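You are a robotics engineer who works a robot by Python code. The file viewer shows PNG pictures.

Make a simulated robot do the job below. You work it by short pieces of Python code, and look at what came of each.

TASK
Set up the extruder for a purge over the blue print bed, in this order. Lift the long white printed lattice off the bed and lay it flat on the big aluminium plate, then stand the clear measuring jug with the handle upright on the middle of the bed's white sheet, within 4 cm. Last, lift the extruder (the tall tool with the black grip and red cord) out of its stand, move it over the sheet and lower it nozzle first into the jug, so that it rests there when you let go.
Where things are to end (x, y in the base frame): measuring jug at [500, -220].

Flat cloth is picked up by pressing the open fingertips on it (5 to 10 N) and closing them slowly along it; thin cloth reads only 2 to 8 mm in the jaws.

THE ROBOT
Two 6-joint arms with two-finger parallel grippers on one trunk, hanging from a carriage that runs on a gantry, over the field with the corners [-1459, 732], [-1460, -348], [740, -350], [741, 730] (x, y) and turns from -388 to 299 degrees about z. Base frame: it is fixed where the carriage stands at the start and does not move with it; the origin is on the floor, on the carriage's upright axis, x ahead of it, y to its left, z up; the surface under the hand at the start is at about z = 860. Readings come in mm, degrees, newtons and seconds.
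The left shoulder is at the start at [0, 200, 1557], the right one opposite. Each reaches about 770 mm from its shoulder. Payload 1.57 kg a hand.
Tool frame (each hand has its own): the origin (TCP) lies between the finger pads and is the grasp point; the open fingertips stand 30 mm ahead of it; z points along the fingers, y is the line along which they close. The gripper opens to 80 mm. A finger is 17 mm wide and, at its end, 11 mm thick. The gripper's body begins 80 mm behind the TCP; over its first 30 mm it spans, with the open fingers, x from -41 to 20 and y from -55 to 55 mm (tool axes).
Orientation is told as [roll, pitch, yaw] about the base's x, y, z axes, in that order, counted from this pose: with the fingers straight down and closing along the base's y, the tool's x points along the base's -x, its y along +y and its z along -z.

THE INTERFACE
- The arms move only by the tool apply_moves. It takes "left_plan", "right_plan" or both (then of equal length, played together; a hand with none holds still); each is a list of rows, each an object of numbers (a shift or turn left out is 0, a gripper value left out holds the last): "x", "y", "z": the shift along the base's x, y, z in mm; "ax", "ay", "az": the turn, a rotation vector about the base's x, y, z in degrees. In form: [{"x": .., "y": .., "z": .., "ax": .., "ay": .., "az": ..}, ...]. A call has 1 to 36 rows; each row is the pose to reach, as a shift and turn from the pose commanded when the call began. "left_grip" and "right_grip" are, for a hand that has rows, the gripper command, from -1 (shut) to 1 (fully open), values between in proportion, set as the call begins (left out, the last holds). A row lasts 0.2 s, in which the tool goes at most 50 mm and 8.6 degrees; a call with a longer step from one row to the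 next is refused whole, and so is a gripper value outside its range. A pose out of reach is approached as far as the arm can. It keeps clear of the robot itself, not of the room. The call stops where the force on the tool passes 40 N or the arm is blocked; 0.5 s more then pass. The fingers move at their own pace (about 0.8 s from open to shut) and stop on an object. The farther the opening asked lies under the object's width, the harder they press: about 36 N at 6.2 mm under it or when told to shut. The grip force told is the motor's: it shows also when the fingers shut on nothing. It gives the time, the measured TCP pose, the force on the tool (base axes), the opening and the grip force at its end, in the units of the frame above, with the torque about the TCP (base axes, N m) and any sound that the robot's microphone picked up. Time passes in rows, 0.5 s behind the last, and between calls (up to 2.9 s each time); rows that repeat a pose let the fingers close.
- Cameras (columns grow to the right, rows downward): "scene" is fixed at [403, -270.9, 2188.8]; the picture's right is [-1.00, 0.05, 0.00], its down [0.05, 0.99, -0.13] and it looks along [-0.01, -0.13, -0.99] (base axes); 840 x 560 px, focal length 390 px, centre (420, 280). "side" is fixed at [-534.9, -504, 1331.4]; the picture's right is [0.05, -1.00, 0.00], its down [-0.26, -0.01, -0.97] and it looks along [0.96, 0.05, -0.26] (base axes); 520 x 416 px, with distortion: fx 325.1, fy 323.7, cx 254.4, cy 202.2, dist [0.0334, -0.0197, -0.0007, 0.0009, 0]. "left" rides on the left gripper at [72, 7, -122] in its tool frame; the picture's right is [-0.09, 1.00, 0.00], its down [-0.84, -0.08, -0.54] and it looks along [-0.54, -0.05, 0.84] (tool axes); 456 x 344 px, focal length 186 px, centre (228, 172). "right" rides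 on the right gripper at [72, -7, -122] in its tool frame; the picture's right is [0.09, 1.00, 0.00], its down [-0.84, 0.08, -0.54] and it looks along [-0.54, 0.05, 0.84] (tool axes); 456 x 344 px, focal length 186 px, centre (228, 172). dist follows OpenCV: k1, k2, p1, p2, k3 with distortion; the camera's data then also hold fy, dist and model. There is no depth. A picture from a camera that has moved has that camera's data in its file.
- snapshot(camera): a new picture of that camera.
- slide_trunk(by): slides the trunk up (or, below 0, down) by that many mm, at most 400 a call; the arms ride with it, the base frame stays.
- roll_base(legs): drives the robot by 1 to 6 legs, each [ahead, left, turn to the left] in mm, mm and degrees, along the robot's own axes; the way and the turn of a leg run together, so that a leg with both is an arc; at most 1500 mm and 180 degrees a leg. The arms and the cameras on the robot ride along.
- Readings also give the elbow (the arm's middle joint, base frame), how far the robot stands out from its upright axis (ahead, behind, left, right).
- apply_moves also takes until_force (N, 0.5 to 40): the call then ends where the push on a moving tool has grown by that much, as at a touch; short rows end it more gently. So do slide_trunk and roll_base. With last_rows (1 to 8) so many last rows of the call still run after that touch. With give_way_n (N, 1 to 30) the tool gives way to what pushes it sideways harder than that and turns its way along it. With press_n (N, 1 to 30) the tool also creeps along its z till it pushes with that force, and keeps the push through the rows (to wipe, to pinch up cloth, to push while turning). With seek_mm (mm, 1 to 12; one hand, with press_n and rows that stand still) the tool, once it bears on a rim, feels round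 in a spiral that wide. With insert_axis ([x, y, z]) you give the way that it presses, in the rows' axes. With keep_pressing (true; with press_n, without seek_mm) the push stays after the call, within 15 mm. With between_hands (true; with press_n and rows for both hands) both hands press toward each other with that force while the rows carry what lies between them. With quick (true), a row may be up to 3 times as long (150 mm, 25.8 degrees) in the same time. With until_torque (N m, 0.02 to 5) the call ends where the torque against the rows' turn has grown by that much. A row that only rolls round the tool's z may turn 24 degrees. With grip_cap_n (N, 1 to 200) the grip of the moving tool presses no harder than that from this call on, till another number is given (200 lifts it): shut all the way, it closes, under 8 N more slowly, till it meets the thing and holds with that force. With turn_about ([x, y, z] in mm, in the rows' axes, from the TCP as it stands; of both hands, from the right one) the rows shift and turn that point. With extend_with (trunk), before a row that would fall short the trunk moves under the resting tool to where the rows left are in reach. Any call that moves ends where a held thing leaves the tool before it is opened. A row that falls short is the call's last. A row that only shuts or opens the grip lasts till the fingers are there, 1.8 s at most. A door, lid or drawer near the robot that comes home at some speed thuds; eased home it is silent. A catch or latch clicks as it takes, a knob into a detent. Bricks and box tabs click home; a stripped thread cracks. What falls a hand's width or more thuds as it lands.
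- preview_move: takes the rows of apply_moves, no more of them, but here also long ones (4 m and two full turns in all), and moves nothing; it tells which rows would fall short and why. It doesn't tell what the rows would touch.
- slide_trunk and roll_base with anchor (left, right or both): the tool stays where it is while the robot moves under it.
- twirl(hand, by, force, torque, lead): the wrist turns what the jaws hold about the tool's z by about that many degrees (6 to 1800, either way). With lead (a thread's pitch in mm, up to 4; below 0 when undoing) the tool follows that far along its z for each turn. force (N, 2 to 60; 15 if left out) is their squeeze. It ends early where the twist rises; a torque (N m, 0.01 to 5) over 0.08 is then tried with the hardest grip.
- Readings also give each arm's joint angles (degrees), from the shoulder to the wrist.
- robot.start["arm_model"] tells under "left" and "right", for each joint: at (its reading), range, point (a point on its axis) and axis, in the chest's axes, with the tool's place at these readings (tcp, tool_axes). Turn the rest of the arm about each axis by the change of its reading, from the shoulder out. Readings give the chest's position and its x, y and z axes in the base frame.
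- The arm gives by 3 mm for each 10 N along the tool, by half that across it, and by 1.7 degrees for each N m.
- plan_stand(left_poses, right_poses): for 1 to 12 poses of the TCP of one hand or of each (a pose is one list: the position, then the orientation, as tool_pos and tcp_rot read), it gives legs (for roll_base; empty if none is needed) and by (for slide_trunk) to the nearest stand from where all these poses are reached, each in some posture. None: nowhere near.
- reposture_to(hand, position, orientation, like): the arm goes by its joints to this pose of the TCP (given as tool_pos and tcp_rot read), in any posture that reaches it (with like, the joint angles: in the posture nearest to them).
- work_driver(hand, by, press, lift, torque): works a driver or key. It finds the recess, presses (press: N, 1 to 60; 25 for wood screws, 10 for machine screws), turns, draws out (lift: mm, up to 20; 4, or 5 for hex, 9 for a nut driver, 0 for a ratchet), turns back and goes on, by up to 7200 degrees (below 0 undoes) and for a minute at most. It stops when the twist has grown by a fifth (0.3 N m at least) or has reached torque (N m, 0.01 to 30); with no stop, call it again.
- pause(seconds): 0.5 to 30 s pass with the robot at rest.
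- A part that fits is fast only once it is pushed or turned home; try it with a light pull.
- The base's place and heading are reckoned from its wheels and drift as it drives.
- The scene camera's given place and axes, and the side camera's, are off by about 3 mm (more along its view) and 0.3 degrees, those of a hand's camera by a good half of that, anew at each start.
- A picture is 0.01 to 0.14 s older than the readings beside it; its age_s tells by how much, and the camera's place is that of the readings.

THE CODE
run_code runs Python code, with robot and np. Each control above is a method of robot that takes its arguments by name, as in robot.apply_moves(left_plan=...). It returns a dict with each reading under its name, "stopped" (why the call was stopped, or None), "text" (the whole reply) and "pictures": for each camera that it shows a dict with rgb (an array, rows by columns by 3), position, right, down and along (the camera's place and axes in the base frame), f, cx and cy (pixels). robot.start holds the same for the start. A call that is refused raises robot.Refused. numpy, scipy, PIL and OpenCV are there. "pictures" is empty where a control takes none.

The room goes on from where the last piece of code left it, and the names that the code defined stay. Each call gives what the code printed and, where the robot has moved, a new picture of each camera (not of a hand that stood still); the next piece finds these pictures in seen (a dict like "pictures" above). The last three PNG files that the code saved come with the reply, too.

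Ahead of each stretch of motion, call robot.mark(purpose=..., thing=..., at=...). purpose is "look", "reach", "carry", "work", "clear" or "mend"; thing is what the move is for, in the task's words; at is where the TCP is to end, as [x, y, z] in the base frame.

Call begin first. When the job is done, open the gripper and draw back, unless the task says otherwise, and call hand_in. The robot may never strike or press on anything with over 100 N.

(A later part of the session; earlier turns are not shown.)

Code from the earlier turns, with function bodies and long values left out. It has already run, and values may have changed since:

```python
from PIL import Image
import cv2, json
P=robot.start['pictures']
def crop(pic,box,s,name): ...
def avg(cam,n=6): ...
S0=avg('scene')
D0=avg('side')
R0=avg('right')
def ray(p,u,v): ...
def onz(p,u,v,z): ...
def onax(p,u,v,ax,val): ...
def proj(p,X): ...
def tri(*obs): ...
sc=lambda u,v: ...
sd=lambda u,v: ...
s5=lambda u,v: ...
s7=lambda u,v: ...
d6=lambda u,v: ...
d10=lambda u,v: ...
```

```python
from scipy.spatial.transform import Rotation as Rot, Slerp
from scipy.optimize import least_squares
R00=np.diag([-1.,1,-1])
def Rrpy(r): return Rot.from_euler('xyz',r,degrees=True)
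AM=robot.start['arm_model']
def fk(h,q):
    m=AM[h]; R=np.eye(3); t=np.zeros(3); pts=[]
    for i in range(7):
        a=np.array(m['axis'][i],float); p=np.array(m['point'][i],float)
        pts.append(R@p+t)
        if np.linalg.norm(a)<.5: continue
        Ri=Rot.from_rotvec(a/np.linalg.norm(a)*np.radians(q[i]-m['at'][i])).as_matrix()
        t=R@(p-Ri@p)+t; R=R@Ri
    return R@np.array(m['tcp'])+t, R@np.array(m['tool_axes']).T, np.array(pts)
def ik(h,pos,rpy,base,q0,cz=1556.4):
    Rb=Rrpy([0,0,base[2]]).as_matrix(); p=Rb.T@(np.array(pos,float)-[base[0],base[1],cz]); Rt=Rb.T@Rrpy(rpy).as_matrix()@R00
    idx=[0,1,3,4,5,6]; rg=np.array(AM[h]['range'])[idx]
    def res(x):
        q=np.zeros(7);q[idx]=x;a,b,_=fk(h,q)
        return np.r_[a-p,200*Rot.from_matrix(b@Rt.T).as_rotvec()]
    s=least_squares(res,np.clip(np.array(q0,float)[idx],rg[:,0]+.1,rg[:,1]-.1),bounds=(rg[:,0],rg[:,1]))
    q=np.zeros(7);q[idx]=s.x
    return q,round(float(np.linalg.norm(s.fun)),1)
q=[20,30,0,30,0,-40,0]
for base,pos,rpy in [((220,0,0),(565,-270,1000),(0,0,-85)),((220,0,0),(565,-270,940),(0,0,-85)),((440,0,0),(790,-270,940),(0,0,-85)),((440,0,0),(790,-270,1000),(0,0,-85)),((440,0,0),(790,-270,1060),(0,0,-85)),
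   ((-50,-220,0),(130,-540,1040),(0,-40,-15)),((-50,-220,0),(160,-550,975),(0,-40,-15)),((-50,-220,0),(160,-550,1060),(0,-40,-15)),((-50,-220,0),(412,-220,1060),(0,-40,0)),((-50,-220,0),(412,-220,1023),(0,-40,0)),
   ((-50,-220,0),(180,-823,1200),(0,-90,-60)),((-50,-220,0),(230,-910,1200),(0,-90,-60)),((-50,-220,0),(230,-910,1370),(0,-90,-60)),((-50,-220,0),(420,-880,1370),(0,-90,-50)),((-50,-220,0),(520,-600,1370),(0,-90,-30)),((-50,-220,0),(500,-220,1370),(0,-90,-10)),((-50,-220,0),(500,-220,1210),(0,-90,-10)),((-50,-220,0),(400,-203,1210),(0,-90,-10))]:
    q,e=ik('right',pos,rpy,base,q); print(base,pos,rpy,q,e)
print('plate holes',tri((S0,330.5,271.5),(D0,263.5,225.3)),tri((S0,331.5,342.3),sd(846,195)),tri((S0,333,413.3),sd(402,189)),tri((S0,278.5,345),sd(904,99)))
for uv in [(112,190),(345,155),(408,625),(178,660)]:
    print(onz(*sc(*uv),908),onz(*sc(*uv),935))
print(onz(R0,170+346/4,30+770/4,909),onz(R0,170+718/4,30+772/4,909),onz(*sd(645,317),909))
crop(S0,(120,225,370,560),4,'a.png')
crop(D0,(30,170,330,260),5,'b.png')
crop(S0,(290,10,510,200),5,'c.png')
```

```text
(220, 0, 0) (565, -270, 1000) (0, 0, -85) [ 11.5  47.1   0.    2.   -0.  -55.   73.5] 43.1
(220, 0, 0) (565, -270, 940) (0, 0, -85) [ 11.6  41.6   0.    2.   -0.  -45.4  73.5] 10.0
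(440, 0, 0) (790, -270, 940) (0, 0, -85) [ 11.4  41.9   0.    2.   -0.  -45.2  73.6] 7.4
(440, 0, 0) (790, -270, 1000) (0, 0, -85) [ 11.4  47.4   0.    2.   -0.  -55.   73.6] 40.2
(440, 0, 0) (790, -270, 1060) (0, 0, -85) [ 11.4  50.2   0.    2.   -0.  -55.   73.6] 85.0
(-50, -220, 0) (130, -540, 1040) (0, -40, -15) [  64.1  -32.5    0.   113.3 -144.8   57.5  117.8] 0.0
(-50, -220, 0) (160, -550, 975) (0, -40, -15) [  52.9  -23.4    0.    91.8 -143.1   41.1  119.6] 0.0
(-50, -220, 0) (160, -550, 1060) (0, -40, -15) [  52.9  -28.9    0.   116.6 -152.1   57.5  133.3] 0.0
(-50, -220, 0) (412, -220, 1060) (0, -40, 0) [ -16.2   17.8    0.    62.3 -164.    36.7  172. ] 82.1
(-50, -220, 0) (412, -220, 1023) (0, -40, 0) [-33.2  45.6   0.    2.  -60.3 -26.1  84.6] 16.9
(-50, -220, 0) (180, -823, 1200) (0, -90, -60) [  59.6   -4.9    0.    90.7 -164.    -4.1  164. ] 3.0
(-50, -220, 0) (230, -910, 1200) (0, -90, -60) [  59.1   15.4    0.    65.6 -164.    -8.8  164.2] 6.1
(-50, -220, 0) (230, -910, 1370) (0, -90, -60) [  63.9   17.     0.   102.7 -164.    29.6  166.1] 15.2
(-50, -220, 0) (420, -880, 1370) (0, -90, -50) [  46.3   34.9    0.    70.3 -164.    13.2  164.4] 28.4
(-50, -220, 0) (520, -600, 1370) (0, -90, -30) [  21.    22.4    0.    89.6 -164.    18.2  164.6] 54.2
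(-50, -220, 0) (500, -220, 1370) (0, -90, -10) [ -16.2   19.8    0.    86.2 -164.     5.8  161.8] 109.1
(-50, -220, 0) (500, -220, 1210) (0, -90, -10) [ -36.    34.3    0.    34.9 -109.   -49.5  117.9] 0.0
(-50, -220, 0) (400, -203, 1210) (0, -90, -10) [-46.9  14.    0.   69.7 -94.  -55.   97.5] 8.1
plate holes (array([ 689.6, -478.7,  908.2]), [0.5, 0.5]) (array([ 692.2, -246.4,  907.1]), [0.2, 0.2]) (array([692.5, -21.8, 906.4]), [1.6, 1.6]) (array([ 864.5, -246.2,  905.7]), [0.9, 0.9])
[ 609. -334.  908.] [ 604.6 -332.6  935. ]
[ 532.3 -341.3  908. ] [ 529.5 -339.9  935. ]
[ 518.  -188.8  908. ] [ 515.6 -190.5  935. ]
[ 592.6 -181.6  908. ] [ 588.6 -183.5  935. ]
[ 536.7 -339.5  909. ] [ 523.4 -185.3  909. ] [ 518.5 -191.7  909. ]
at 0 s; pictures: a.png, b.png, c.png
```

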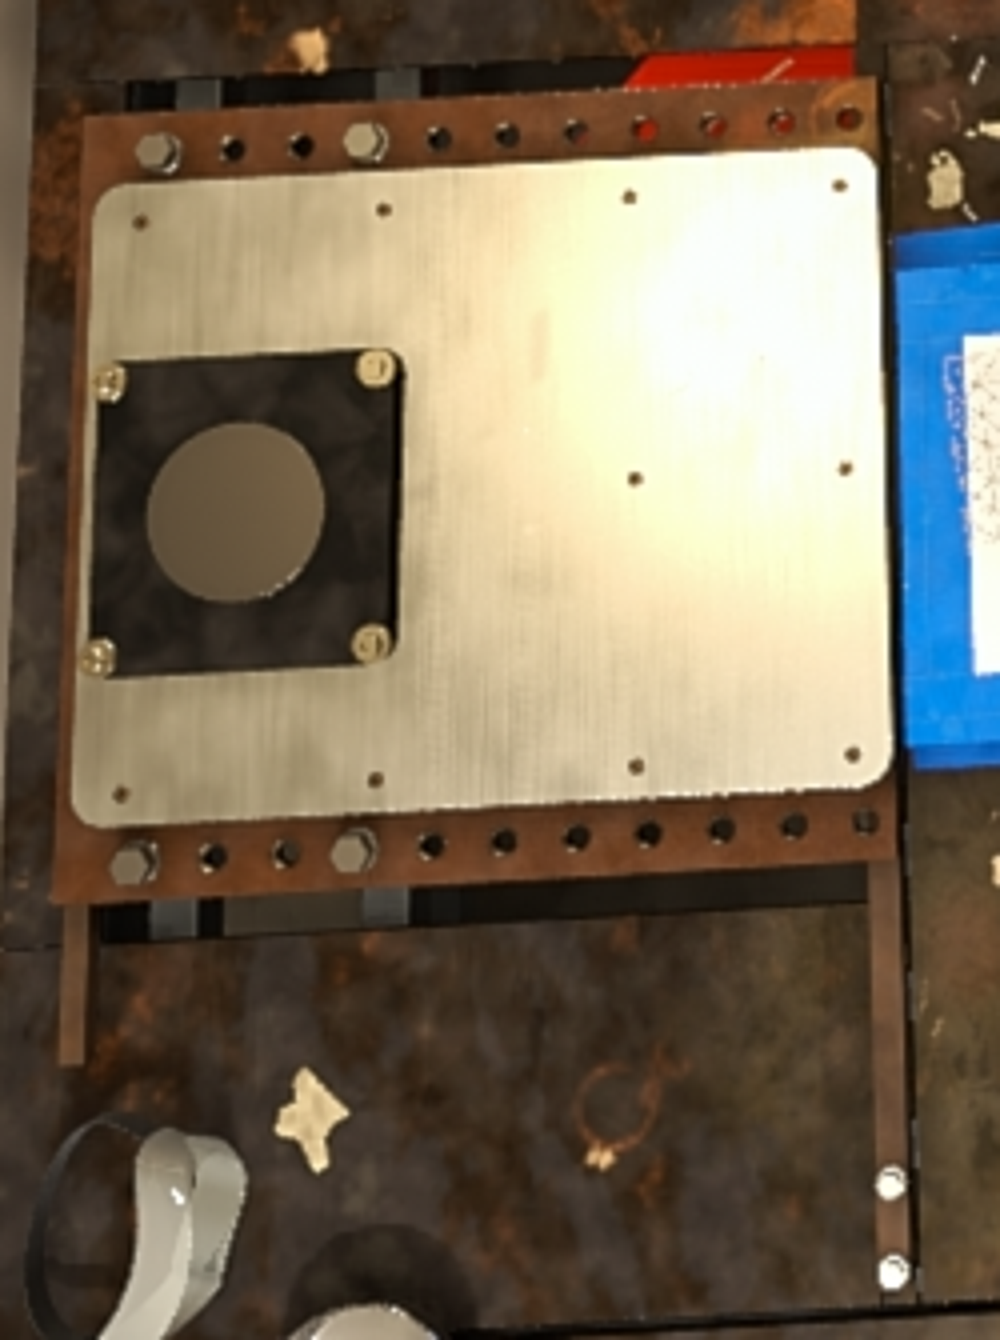

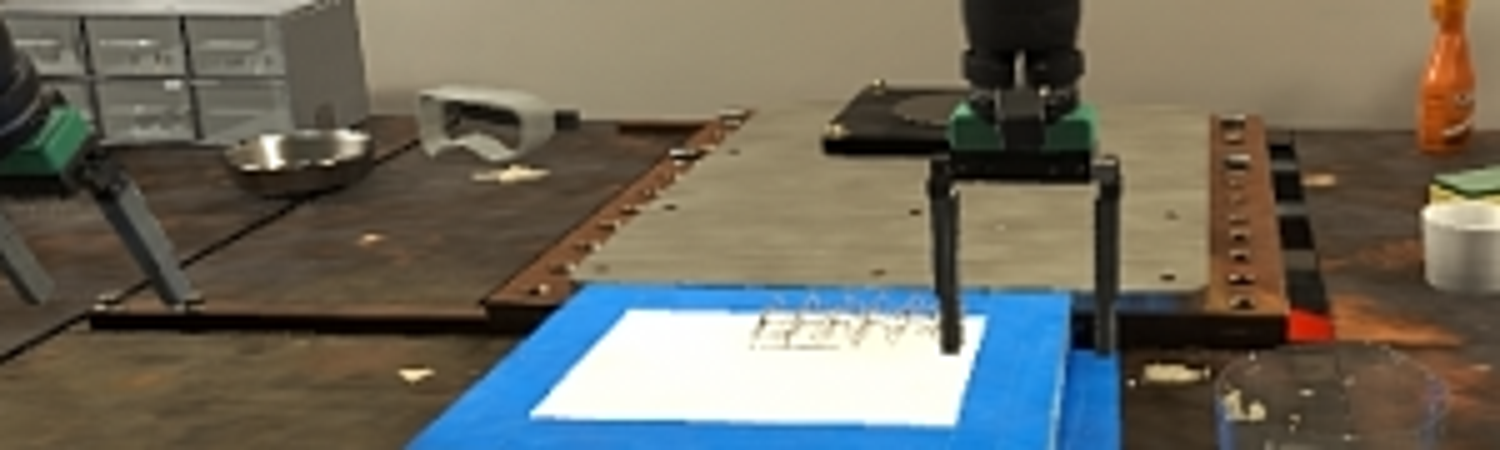

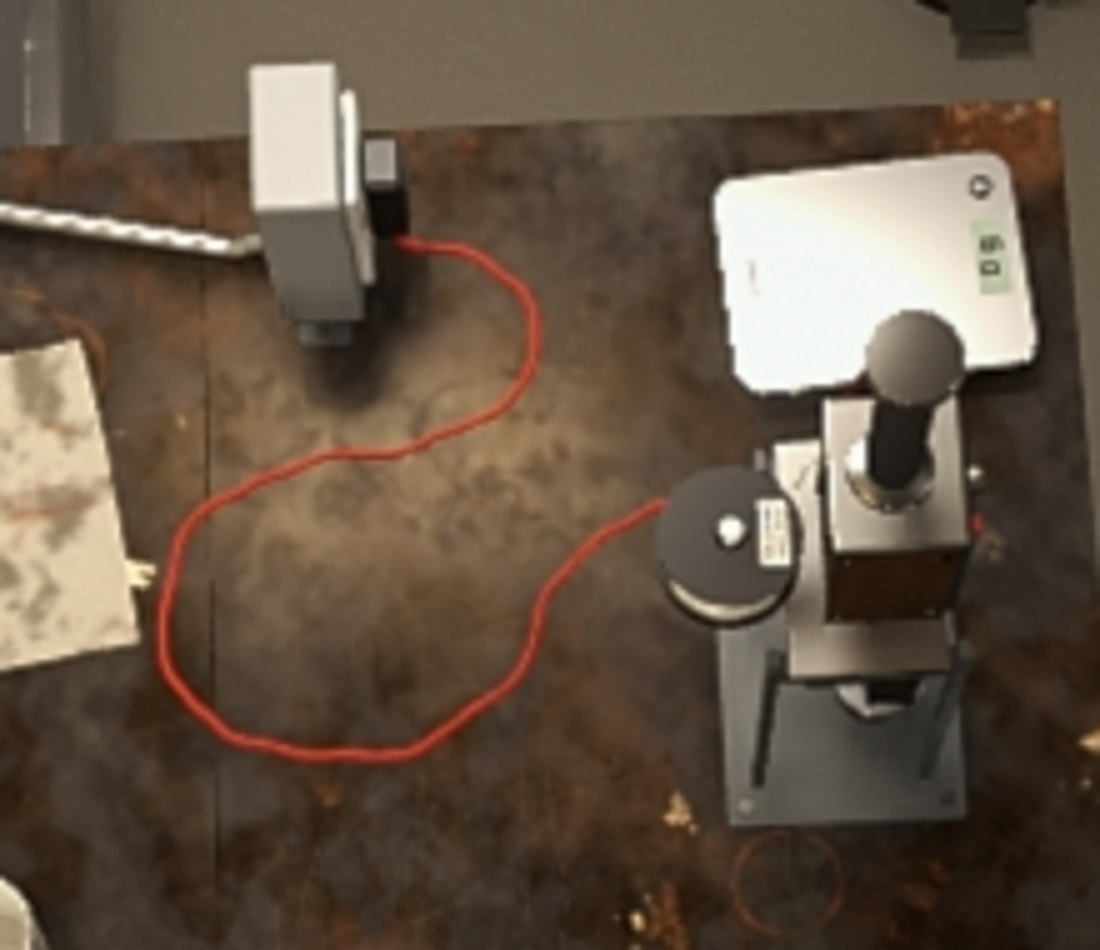

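```python
def Vm(t):
    t=np.radians(t)
    if abs(t)<1e-6: return np.eye(2)
    return np.array([[np.sin(t),-(1-np.cos(t))],[1-np.cos(t),np.sin(t)]])/t
def R2(t):
    t=np.radians(t);return np.array([[np.cos(t),-np.sin(t)],[np.sin(t),np.cos(t)]])
def leg_to(b0,b1):
    d=R2(-b0[2])@(np.array(b1[:2],float)-b0[:2]); th=b1[2]-b0[2]
    return np.r_[np.linalg.solve(Vm(th),d),th]
def along_leg(b0,leg,s): return np.r_[np.array(b0[:2])+R2(b0[2])@Vm(leg[2]*s)@(leg[:2]*s),b0[2]+leg[2]*s]
B1=(329,156,-85.3); leg=leg_to(np.zeros(3),B1); print(leg)
for s in np.linspace(0,1,11):
    b=along_leg(np.zeros(3),leg,s); w=lambda p:b[:2]+R2(b[2])@np.array(p)
    print(b,'L',w((421,199)),'Rfinger',w((375,-457)),'gap jug',round(np.linalg.norm(w((375,-457))-[246,-574])-57),'handle',round(np.linalg.norm(w((375,-457))-[157,-540])))
ql=[0,10,0,72,0,-53,0]
for pos,rpy in [((561,-249,940),(0,-29,-85.3)),((561,-249,985),(0,-29,-85.3)),((670,-215,990),(0,-29,-80)),((770,-170,980),(0,-29,-75)),((770,-170,938),(0,-29,-75))]:
    ql,e=ik('left',pos,rpy,B1,ql);print(pos,ql,e)
B2=(-70,-190,0)
for pos,rpy in [((115,-538,1030),(0,-42,-15)),((160,-550,970),(0,-42,-15)),((165,-548,1030),(0,-42,-15)),((260,-420,1055),(0,-42,0)),((412,-235,1050),(0,-42,10)),((412,-235,1018),(0,-42,10)),
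   ((180,-823,1200),(0,-90,-60)),((230,-910,1200),(0,-90,-60)),((230,-910,1370),(0,-90,-60)),((380,-890,1370),(0,-90,-48)),((500,-220,1370),(0,-90,16.6)),((500,-220,1210),(0,-90,16.6))]:
    q,e=ik('right',pos,rpy,B2,[20,10,0,70,0,-30,0]); print(pos,rpy,q,e)
d9=lambda u,v:(D0,385+u/9,185+v/9)
print('black low FL',tri(s7(583,843),d9(350,945)),'BL',tri(s7(515,843),d9(312,905)))
print('nozzle on x=230',onax(*d9(452,962),0,230),onax(*d9(452,962),0,215))
j14=lambda u,v:(S0,435+u/14,200+v/14)
print('handle',tri(j14(682,452),d10(397,347)),tri(j14(665,540),d10(310,343)),tri(j14(832,580),d10(284,404)),tri(j14(843,505),d10(362,398)))
print('spout',onz(*j14(115,335),1002),'rim',onz(*j14(430,157),1002),onz(*j14(430,667),1002),onz(*j14(692,410),1002))
```

```text
[149.7 371.  -85.3]
[0. 0. 0.] L [421. 199.] Rfinger [ 375. -457.] gap jug 117 handle 233
[17.7 35.8 -8.5] L [463.5 170.2] Rfinger [ 320.7 -471.7] gap jug 70 handle 177
[ 40.5  68.7 -17.1] L [501.3 135.4] Rfinger [ 264.9 -478.2] gap jug 41 handle 124
[ 67.9  97.8 -25.6] L [533.5  95.4] Rfinger [ 208.7 -476.4] gap jug 47 handle 82
[ 99.3 122.5 -34.1] L [559.5  51.1] Rfinger [ 153.4 -466.2] gap jug 85 handle 74
[134.  142.2 -42.6] L [578.5   3.3] Rfinger [ 100.2 -448. ] gap jug 136 handle 108
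[171.3 156.6 -51.2] L [590.3 -46.7] Rfinger [  50.4 -422. ] gap jug 191 handle 159
[210.3 165.3 -59.7] L [594.5 -97.8] Rfinger [   4.9 -389. ] gap jug 247 handle 214
[250.2 168.1 -68.2] L [ 591.1 -149.1] Rfinger [ -35.2 -349.6] gap jug 303 handle 271
[290.1 165.  -76.8] L [ 580.1 -199.3] Rfinger [ -69.  -304.6] gap jug 357 handle 326
[329.  156.  -85.3] L [ 561.8 -247.3] Rfinger [ -95.7 -255.2] gap jug 410 handle 381
(561, -249, 940) [ -0.3  17.3   0.   44.5  -0.3 -32.8   0.5] 0.0
(561, -249, 985) [ -0.3  11.2   0.   66.2  -0.2 -48.4   0.4] 0.0
(670, -215, 990) [ 19.    9.1   0.   70.4   8.5 -51.5 -17.4] 0.0
(770, -170, 980) [ 37.4  12.9   0.   62.4  16.7 -50.3 -34.9] 0.0
(770, -170, 938) [ 37.4  19.6   0.   40.1  22.3 -35.5 -42.6] 0.0
(115, -538, 1030) (0, -42, -15) [ 66.9 -28.2   0.  106.9  38.6 -55.  -67.2] 6.8
(160, -550, 970) (0, -42, -15) [ 55.2 -17.1   0.   84.9  41.1 -41.  -65.5] 0.0
(165, -548, 1030) (0, -42, -15) [ 53.2 -21.4   0.  103.6  31.9 -51.5 -51.4] 0.0
(260, -420, 1055) (0, -42, 0) [  9.6 -16.3   0.  106.2   8.6 -48.6 -12.9] 0.0
(412, -235, 1050) (0, -42, 10) [-21.   18.7   0.   64.1 -11.1 -41.8  16.6] 0.0
(412, -235, 1018) (0, -42, 10) [-21.   21.7   0.   50.9 -14.  -31.9  20.2] 0.0
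(180, -823, 1200) (0, -90, -60) [60.1  2.1  0.  82.7 -0.6  5.3  0.6] 0.0
(230, -910, 1200) (0, -90, -60) [60.1 25.1  0.  49.1 -0.3 15.8  0.2] 0.0
(230, -910, 1370) (0, -90, -60) [ 60.1  23.5   0.   93.8   0.1 -27.3  -0.1] 0.0
(380, -890, 1370) (0, -90, -48) [ 48.1  38.    0.   67.9   0.2 -15.8  -0.2] 0.0
(500, -220, 1370) (0, -90, 16.6) [-16.5  22.4   0.   95.6   0.1 -28.   -0.1] 0.0
(500, -220, 1210) (0, -90, 16.6) [-16.5  22.3   0.   56.5  -0.3  11.3   0.3] 0.0
black low FL (array([ 188.2, -871.2,  923.9]), [1.8, 1.8]) BL (array([ 220.5, -875.9,  917.7]), [1.8, 1.8])
nozzle on x=230 [ 230.  -922.4  896.6] [ 215.  -914.2  905.2]
handle (array([ 187.3, -564. ,  995.6]), [0.1, 0.1]) (array([ 192.3, -543.9,  994. ]), [0.4, 0.4]) (array([ 155.9, -534.5,  995. ]), [1.5, 1.5]) (array([ 152.7, -551.5,  998.3]), [2.2, 2.2])
spout [ 313.  -595.7 1002. ] rim [ 239.9 -632.9 1002. ] [ 247.8 -516.5 1002. ] [ 185.5 -571.7 1002. ]
at 0 s; pictures: none, as the robot has not moved
```

```python
def show(r,hs=('left','right')):
    global ST
    ST=r
    print('t',r['t'],'stopped',r['stopped'],'base',r.get('robot x, y, heading'),'chest',r.get('chest position'))
    for h in hs:
        print(h,[ (k,r.get(h+'_'+k)) for k in('tool_pos','tcp_rot','wrist_force','ft_torque','gripper_width','finger_force','joint angles')])
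    for l in r['text'].splitlines():
        if not l.startswith(('left_','right_','t:','trunk tr','robot x','stands','chest')): print('  >',l)
robot.mark(purpose='reach',thing='long white printed lattice',at=[561,-249,940])
r=robot.roll_base(legs=[[float(x) for x in leg]]); show(r)
L1=avg('left');S1=avg('scene');D1=avg('side')
crop(L1,(100,40,360,260),4,'a.png')
crop(D1,(150,190,260,270),10,'b.png')
```

```text
t 4.2 stopped None base [329.0, 157.0, -84.4] chest [331.5, 158.6, 1557.0]
left [('tool_pos', [572.5, -238.9, 1000.6]), ('tcp_rot', [0.1, -28.7, -84.4]), ('wrist_force', [0.0, 0.3, 0.5]), ('ft_torque', [0.04, 0.01, 0.01]), ('gripper_width', 80.0), ('finger_force', 0.1), ('joint angles', [0.0, 9.7, 0.0, 72.1, 0.0, -53.2, 0.0])]
right [('tool_pos', [-30.1, -254.5, 1000.1]), ('tcp_rot', [0.1, -0.1, -84.4]), ('wrist_force', [0.3, 0.2, 0.0]), ('ft_torque', [-0.01, 0.02, 0.01]), ('gripper_width', 80.2), ('finger_force', 0.1), ('joint angles', [28.3, 49.8, 0.0, 5.2, 0.0, -55.0, -28.4])]
  > cut short: leg 1
at 4 s; pictures: scene, right, left, side, a.png, b.png
```

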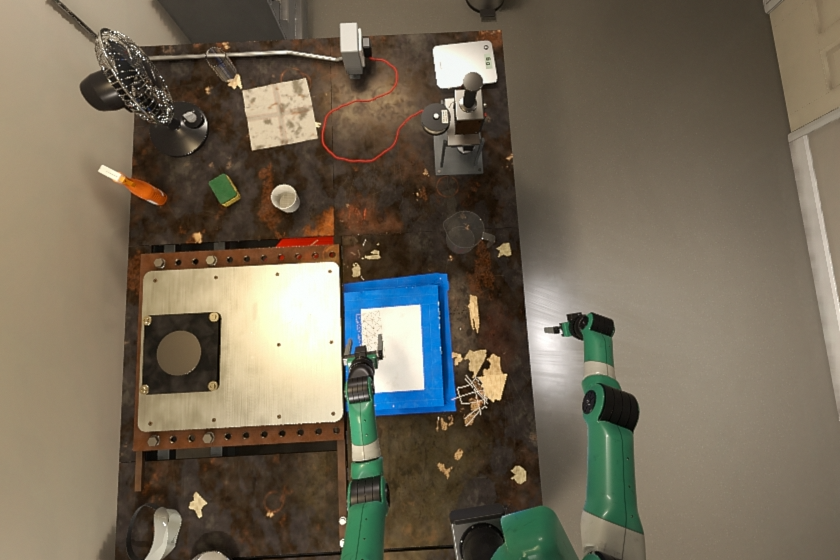

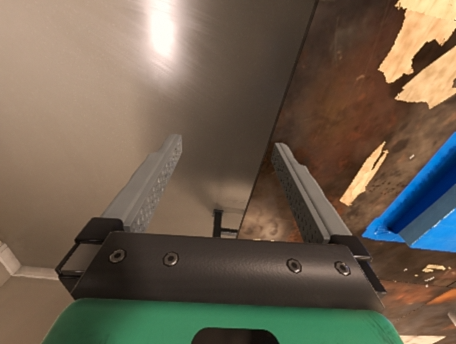

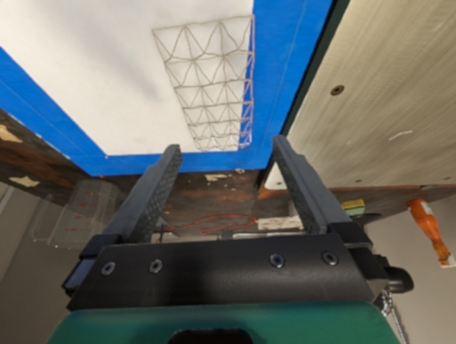

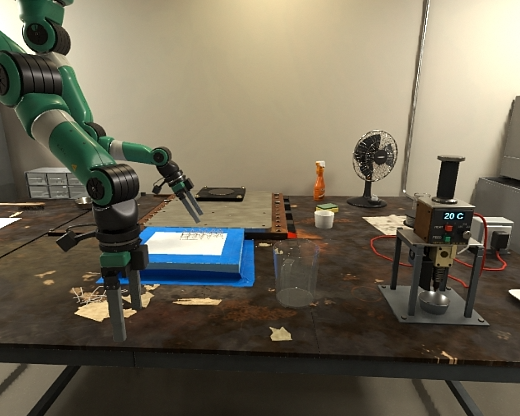

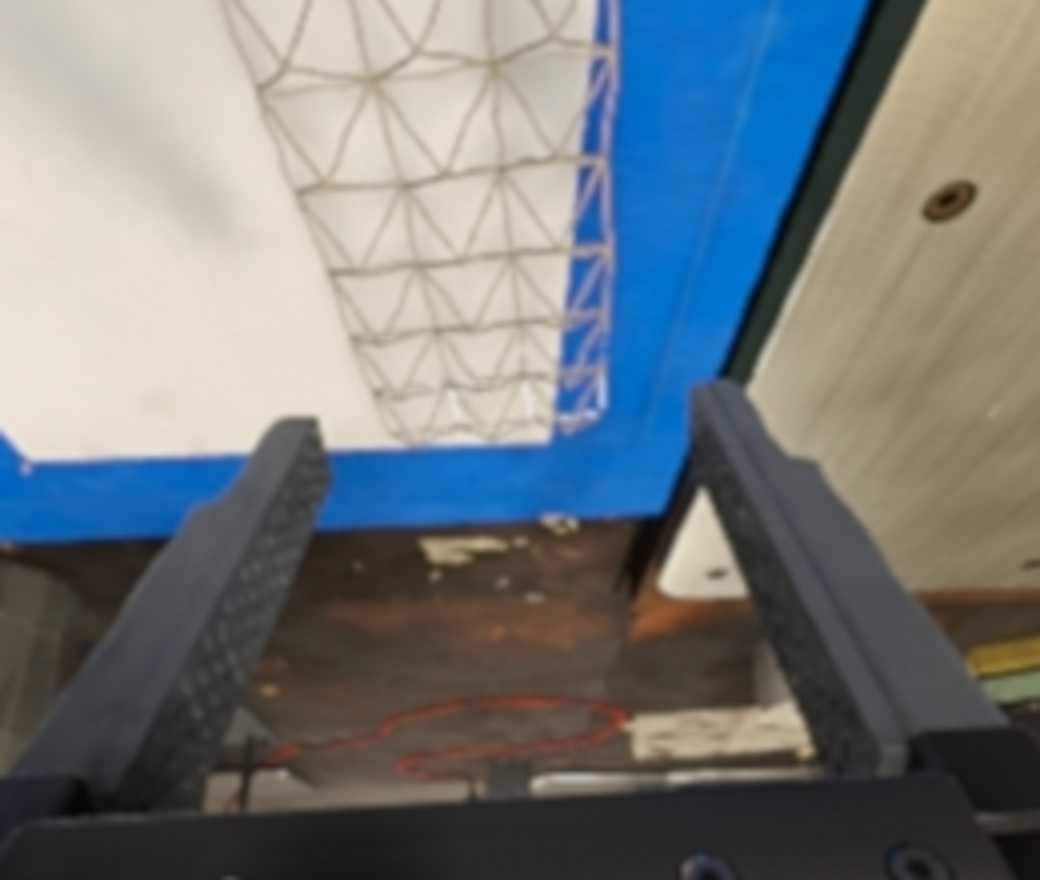

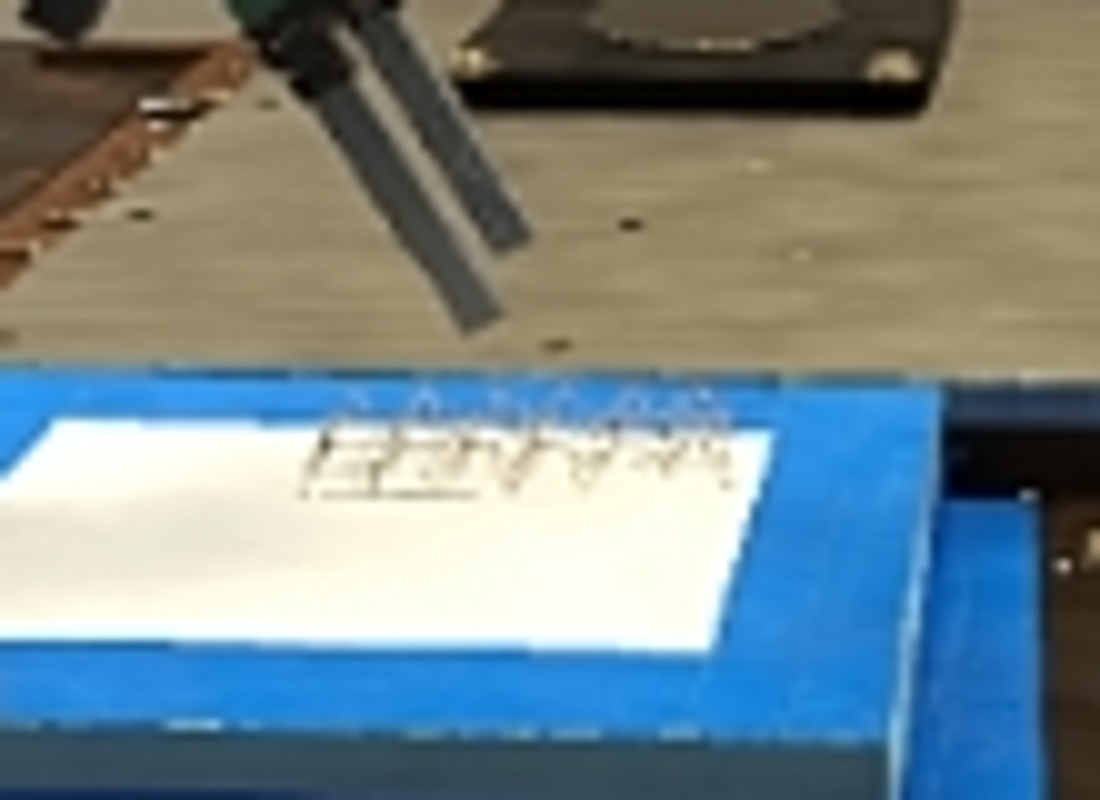

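```python
def crop2(pic,box,s,name,lo=None,hi=None,pts=None,sharp=0):
    a=np.asarray(pic['rgb'],np.float32)
    if sharp: a=a+sharp*(a-cv2.GaussianBlur(a,(0,0),1.2))
    a=a[box[1]:box[3],box[0]:box[2]]
    a=cv2.resize(a,None,fx=s,fy=s,interpolation=cv2.INTER_CUBIC)
    if lo is not None: a=(a-lo)/(hi-lo)*255
    a=np.ascontiguousarray(np.clip(a,0,255).astype(np.uint8))
    if pts is not None:
        for u,v in proj(pic,pts): cv2.circle(a,(int((u-box[0])*s),int((v-box[1])*s)),2,(0,255,0),-1)
    Image.fromarray(a).save(name)
crop2(L1,(135,0,275,165),7,'a.png',sharp=1.5)
print({k:v for k,v in L1.items() if k!='rgb'})
l4=lambda u,v:(L1,100+u/4,40+v/4)
print('sheet corners',onz(*l4(551,442),908),onz(*l4(32,461),908),'hole',onz(*l4(948,200),907),onz(*l4(716,574),907))
```

```text
{'position': array([ 565.9, -117.1, 1073. ]), 'right': array([1., 0., 0.]), 'down': array([-0. , -0.5,  0.9]), 'along': array([ 0. , -0.9, -0.5]), 'f': 185.9, 'cx': 228.0, 'cy': 172.0, 'age_s': 0.064}
sheet corners [ 592.4 -351.4  908. ] [ 395.8 -354.8  908. ] hole [ 691.7 -246.7  907. ] [ 690.3 -480.2  907. ]
at 4 s; pictures: a.png
```

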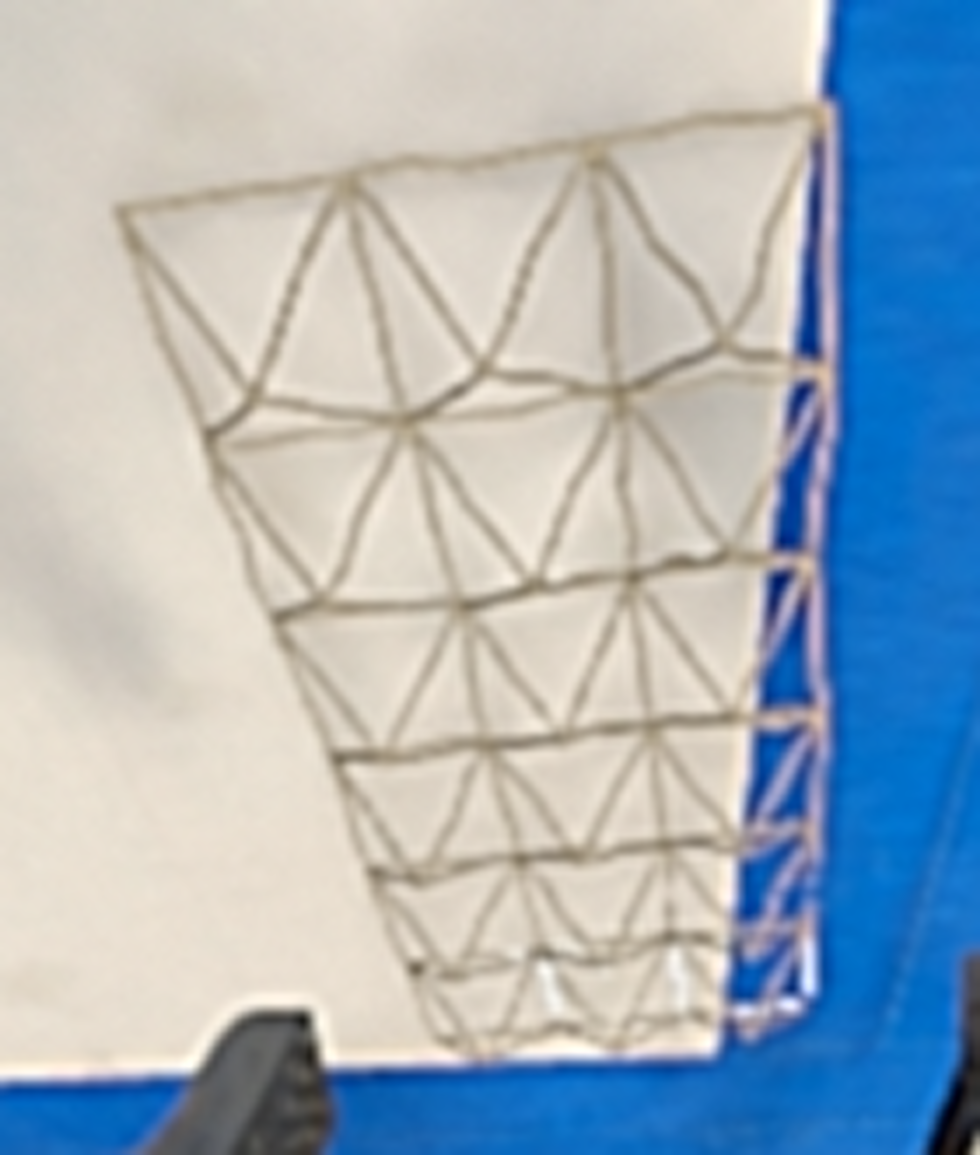

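```python
l7=lambda u,v:(L1,135+u/7,v/7)
A=np.array([onz(*l7(*p),908.7) for p in [(118,208),(210,440),(275,615),(333,757),(373,875),(412,968),(440,1040)]])
B=np.array([onz(*l7(*p),908.7) for p in [(830,108),(828,372),(812,563),(820,715),(814,832),(808,930),(810,1000)]])
print(np.c_[A[:,:2],B[:,:2],np.linalg.norm(A-B,axis=1)]); M=(A+B)/2
k=np.polyfit(M[:,1],M[:,0],1); print('centre',M.mean(0),'angle',np.degrees(np.arctan(-k[0])))
def pose(h,r=None):
    r=r or ST
    return np.array(r[h+'_tool_pos']),Rrpy(r[h+'_tcp_rot']).as_matrix()@R00
p,R=pose('left')
tips=np.array([p+R@[x,y,z] for y in(-40,40) for x in(-8.5,8.5) for z in (30,15,0,-20,-40)])
crop2(L1,(150,120,310,210),8,'a.png',pts=tips,sharp=1)
crop2(D1,(170,190,215,235),20,'b.png',pts=tips)
crop2(S1,(335,320,395,375),16,'c.png',pts=tips)
print('apex',onax(*l7(485,370),1,(M[0,1]+M[1,1])/2),onax(*l7(540,590),1,(M[2,1]+M[1,1])/2))
```

```text
[[ 516.9 -189.8  593.1 -180.9   76.7]
 [ 519.7 -215.   596.5 -207.4   77.2]
 [ 522.  -240.   597.8 -233.    76.2]
 [ 525.1 -265.9  602.4 -259.3   77.6]
 [ 526.9 -292.8  604.7 -284.5   78.2]
 [ 530.1 -318.8  606.8 -310.3   77.2]
 [ 532.6 -342.8  610.  -332.2   78.1]]
centre [ 563.2 -262.3  908.7] angle 6.0177547198649926
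apex [ 555.9 -198.3  924.4] [ 560.4 -223.9  926.3]
at 4 s; pictures: a.png, b.png, c.png
```

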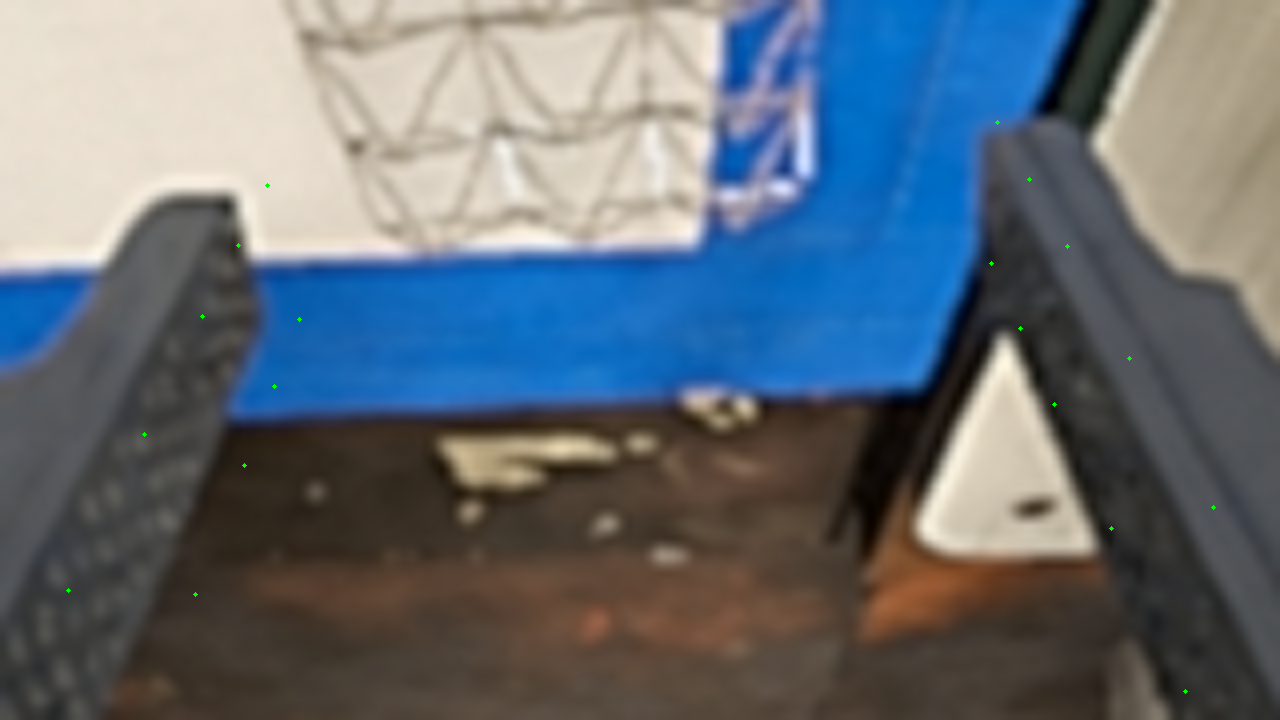

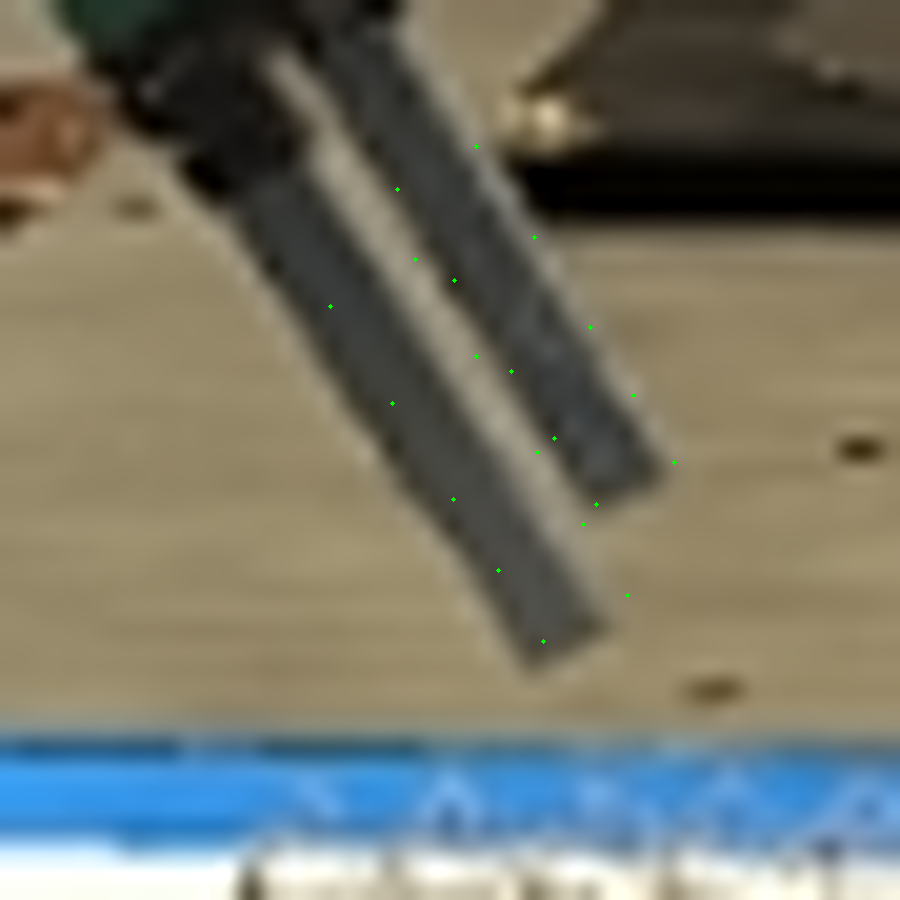

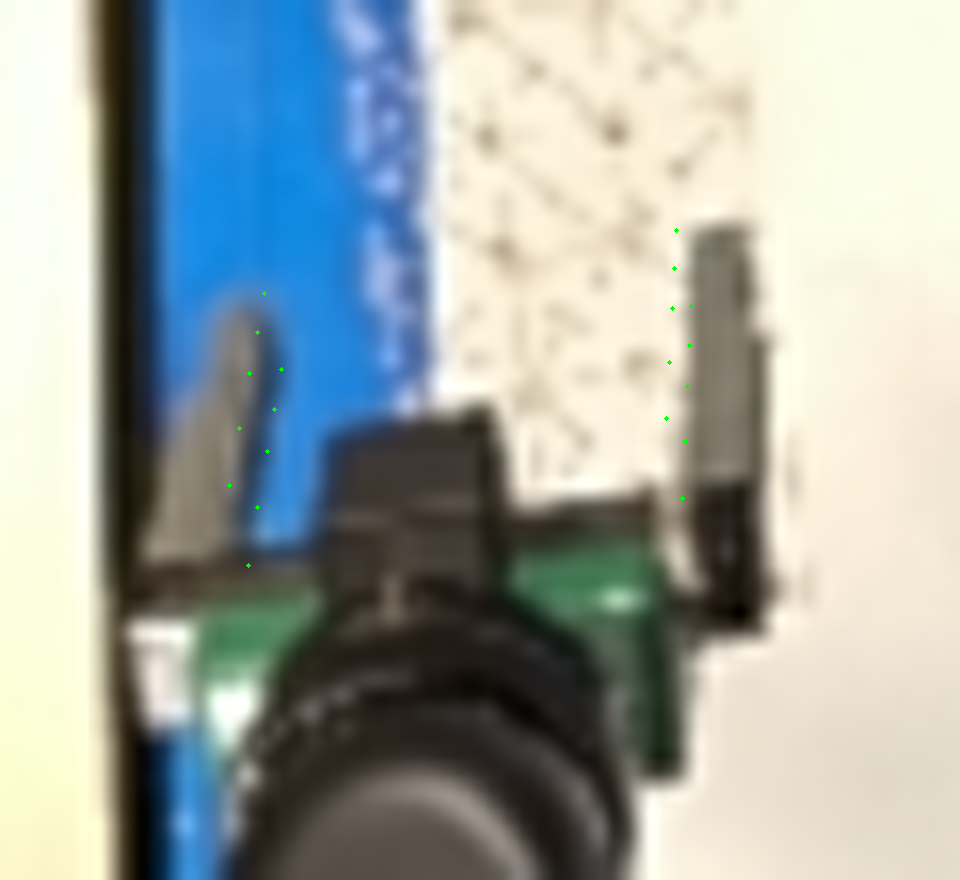

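```python
def rows_from(h,poses,p0=None,r0=None):
    p0=np.array(ST[h+'_tool_pos'] if p0 is None else p0,float); R0_=Rrpy(ST[h+'_tcp_rot'] if r0 is None else r0)
    out=[]
    for p,R in poses:
        if not isinstance(R,Rot): R=Rrpy(R)
        d=np.array(p)-p0; a=(R*R0_.inv()).as_rotvec(degrees=True)
        out.append(dict(zip(('x','y','z','ax','ay','az'),[float(round(v,2)) for v in np.r_[d,a]])))
    return out
for z in (990,960,938):
  for pit in (0,-5,-10,-15):
    r=robot.preview_move(left_plan=rows_from('left',[((564.5,-250,z),(0,pit,-84))]))
    print(z,pit,r['text'])
print(r.keys())
```

```text
990 0 left hand would fall short: row 1 (row 1: joint 5 at its end (1 is at the shoulder); short by 15.0 mm and 27.0 degrees; no clear posture reaches the last pose from here; it does with the tool turned by [-30.0, -3.0, 0.0] degrees about the base axes; with extend_with the robot looks for a place from which the rows are in reach)
990 -5 left hand would fall short: row 1 (row 1: joint 5 at its end (1 is at the shoulder); short by 15.0 mm and 22.0 degrees; no clear posture reaches the last pose from here; it does with the tool turned by [-30.0, -3.0, 0.0] degrees about the base axes; with extend_with the robot looks for a place from which the rows are in reach)
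990 -10 left hand would fall short: row 1 (row 1: joint 5 at its end (1 is at the shoulder); short by 14.0 mm and 16.0 degrees; no clear posture reaches the last pose from here; it does with the tool turned by [-15.0, -2.0, 0.0] degrees about the base axes; with extend_with the robot looks for a place from which the rows are in reach)
990 -15 left hand would fall short: row 1 (row 1: joint 5 at its end (1 is at the shoulder); short by 13.0 mm and 11.0 degrees; no clear posture reaches the last pose from here; it does with the tool turned by [-9.0, -11.0, 3.0] degrees about the base axes; with extend_with the robot looks for a place from which the rows are in reach)
960 0 left hand would fall short: row 1 (row 1: joint 5 at its end (1 is at the shoulder); short by 35.0 mm and 26.0 degrees; the last pose is in reach with the trunk moved by -50.0 mm; with extend_with the robot looks for a place from which the rows are in reach)
960 -5 left hand would fall short: row 1 (row 1: joint 5 at its end (1 is at the shoulder); short by 34.0 mm and 20.0 degrees; no clear posture reaches the last pose from here; with extend_with the robot looks for a place from which the rows are in reach)
960 -10 left hand would fall short: row 1 (row 1: joint 5 at its end (1 is at the shoulder); short by 26.0 mm and 13.0 degrees; another posture of the arm reaches the last pose; with extend_with the robot looks for a place from which the rows are in reach)
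960 -15 every row is in reach
938 0 left hand would fall short: row 1 (row 1: joint 5 at its end (1 is at the shoulder); short by 53.0 mm and 25.0 degrees; no clear posture reaches the last pose from here; with extend_with the robot looks for a place from which the rows are in reach)
938 -5 left hand would fall short: row 1 (row 1: the arm is stretched; short by 18.0 mm and 6.0 degrees; no clear posture reaches the last pose from here; with extend_with the robot looks for a place from which the rows are in reach)
938 -10 left hand would fall short: row 1 (row 1: the arm is stretched; short by 12.0 mm and 3.0 degrees; no clear posture reaches the last pose from here; with extend_with the robot looks for a place from which the rows are in reach)
938 -15 left hand would fall short: row 1 (row 1: the arm is stretched; short by 6.0 mm and 1.0 degrees; no clear posture reaches the last pose from here; with extend_with the robot looks for a place from which the rows are in reach)
dict_keys(['stopped', 'text', 'left hand would fall short', 'pictures'])
at 4 s; pictures: scene, side
```

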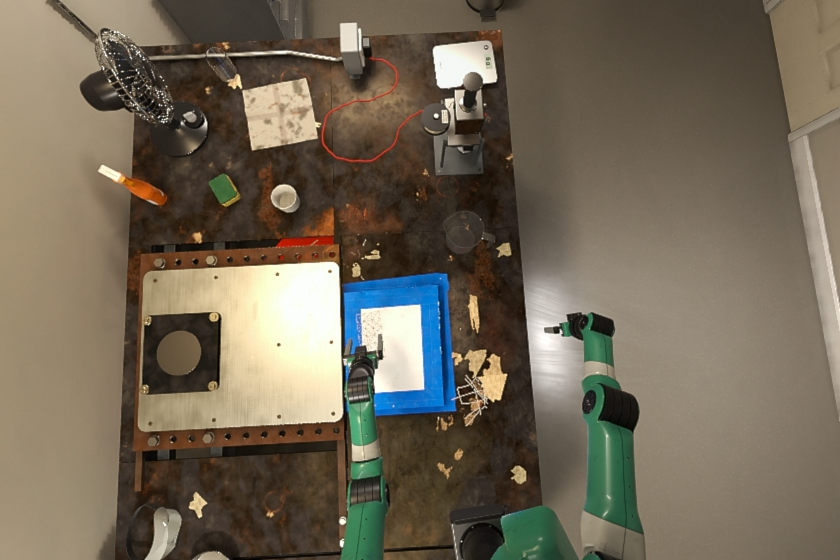

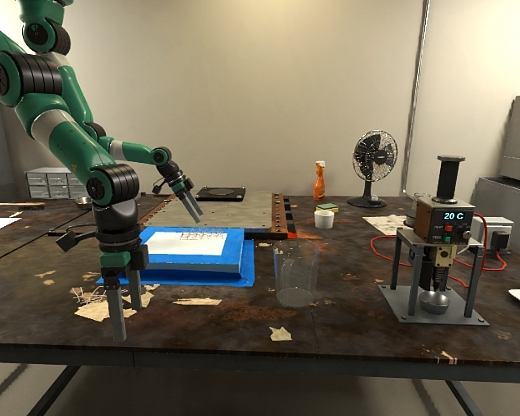

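```python
from scipy.interpolate import PchipInterpolator, BSpline
def ease(n):
    t=np.arange(1,n+1)/n; return t*t*(3-2*t)
def line(h,p1,r1=None,n=5,p0=None,r0=None):
    p0=np.array(ST[h+'_tool_pos'] if p0 is None else p0,float); r0=ST[h+'_tcp_rot'] if r0 is None else r0
    r1=r0 if r1 is None else r1
    sl=Slerp([0,1],Rot.concatenate([Rrpy(r0),Rrpy(r1)]))
    return [(p0+(np.array(p1)-p0)*s,sl(min(s,1))) for s in ease(n)]
rows=rows_from('left',line('left',(563.2,-239.1,962),(0,-20,-84),4))
pv=robot.preview_move(left_plan=rows)['text']; print(pv)
if 'every row' in pv:
    robot.mark(purpose='reach',thing='long white printed lattice',at=[563,-239,940])
    r=robot.apply_moves(left_plan=rows,left_grip=1); show(r,['left'])
    L2=avg('left')
    crop2(L2,(120,10,320,215),6,'a.png',sharp=1.5,pts=np.r_[A,B])
```

```text
every row is in reach
t 5.5 stopped None base [329.2, 157.0, -84.4] chest [331.7, 158.5, 1557.0]
left [('tool_pos', [563.3, -239.3, 963.2]), ('tcp_rot', [-0.1, -20.0, -84.0]), ('wrist_force', [-0.4, 0.1, 0.3]), ('ft_torque', [0.03, -0.05, -0.02]), ('gripper_width', 80.0), ('finger_force', 0.0), ('joint angles', [-1.5, 19.2, 0.0, 51.6, -0.7, -50.8, 2.2])]
  > left joints allow a turn about the tool's z of: [170.0, -170.0]
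at 6 s; pictures: scene, left, side, a.png
```

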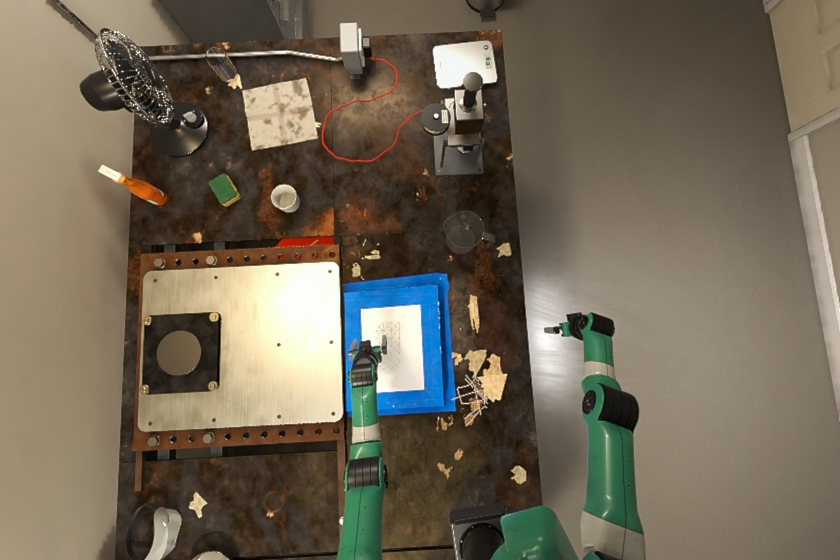

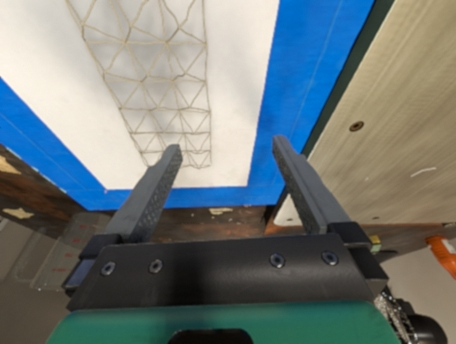

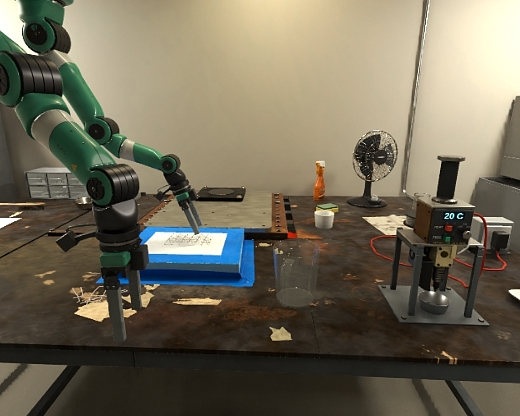

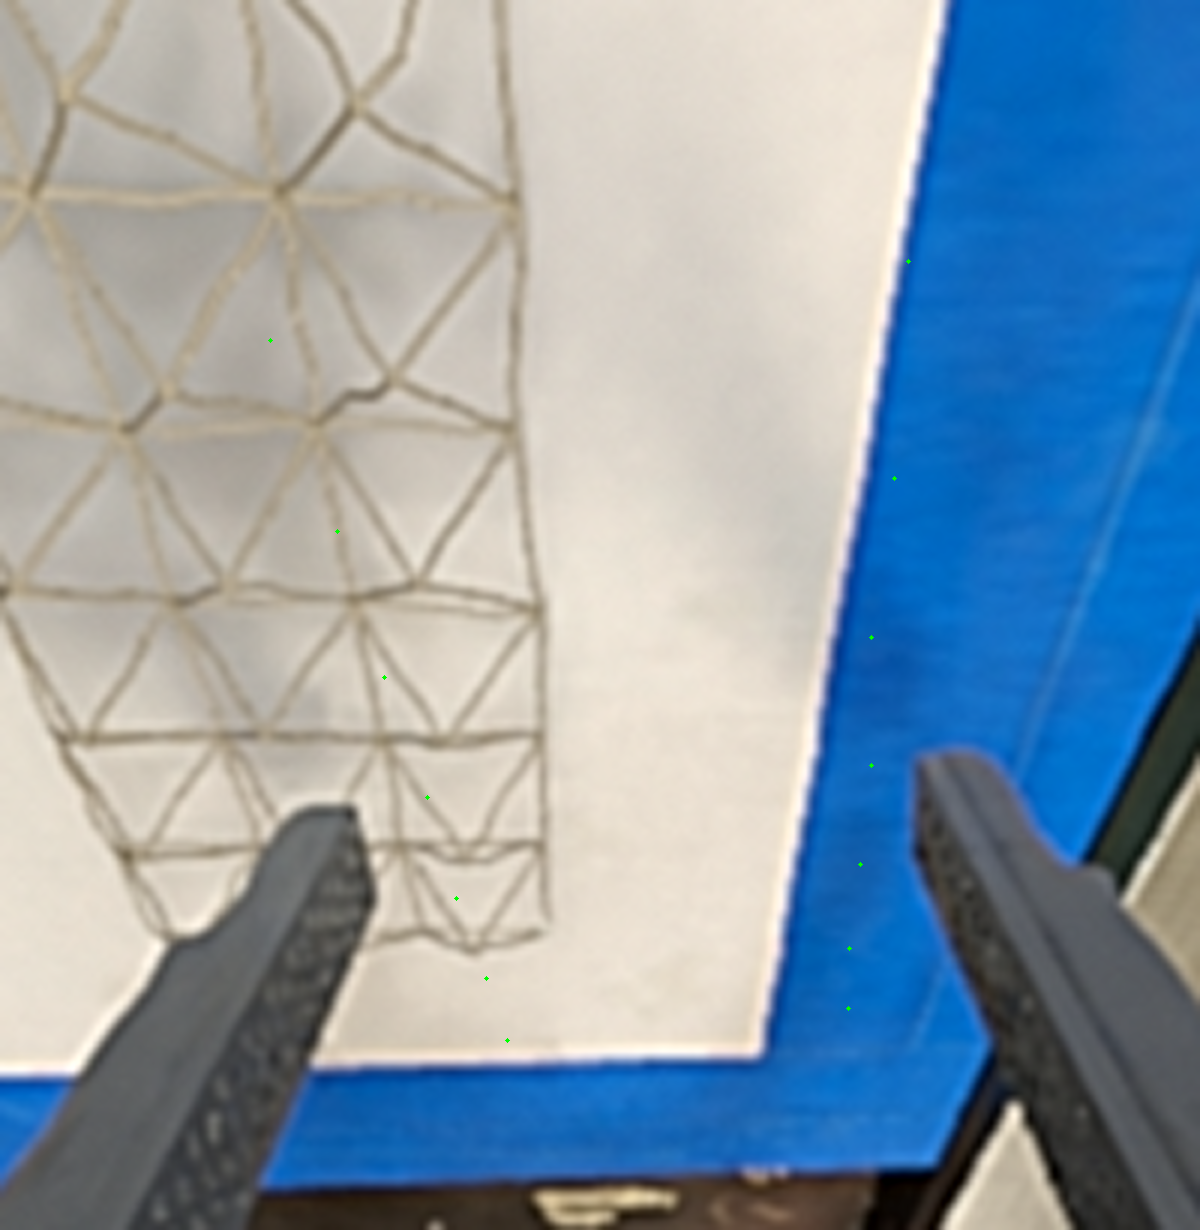

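```python
L2=avg('left');S2=avg('scene');D2=avg('side')
crop2(L2,(50,0,230,185),6,'a.png',sharp=1.5)
crop2(S2,(345,295,435,405),10,'b.png')
d=np.abs(S2['rgb']-S1['rgb']).max(2); Image.fromarray(np.clip(d*4,0,255).astype(np.uint8)).save('c.png')
```

```text
at 6 s; pictures: a.png, b.png, c.png
```

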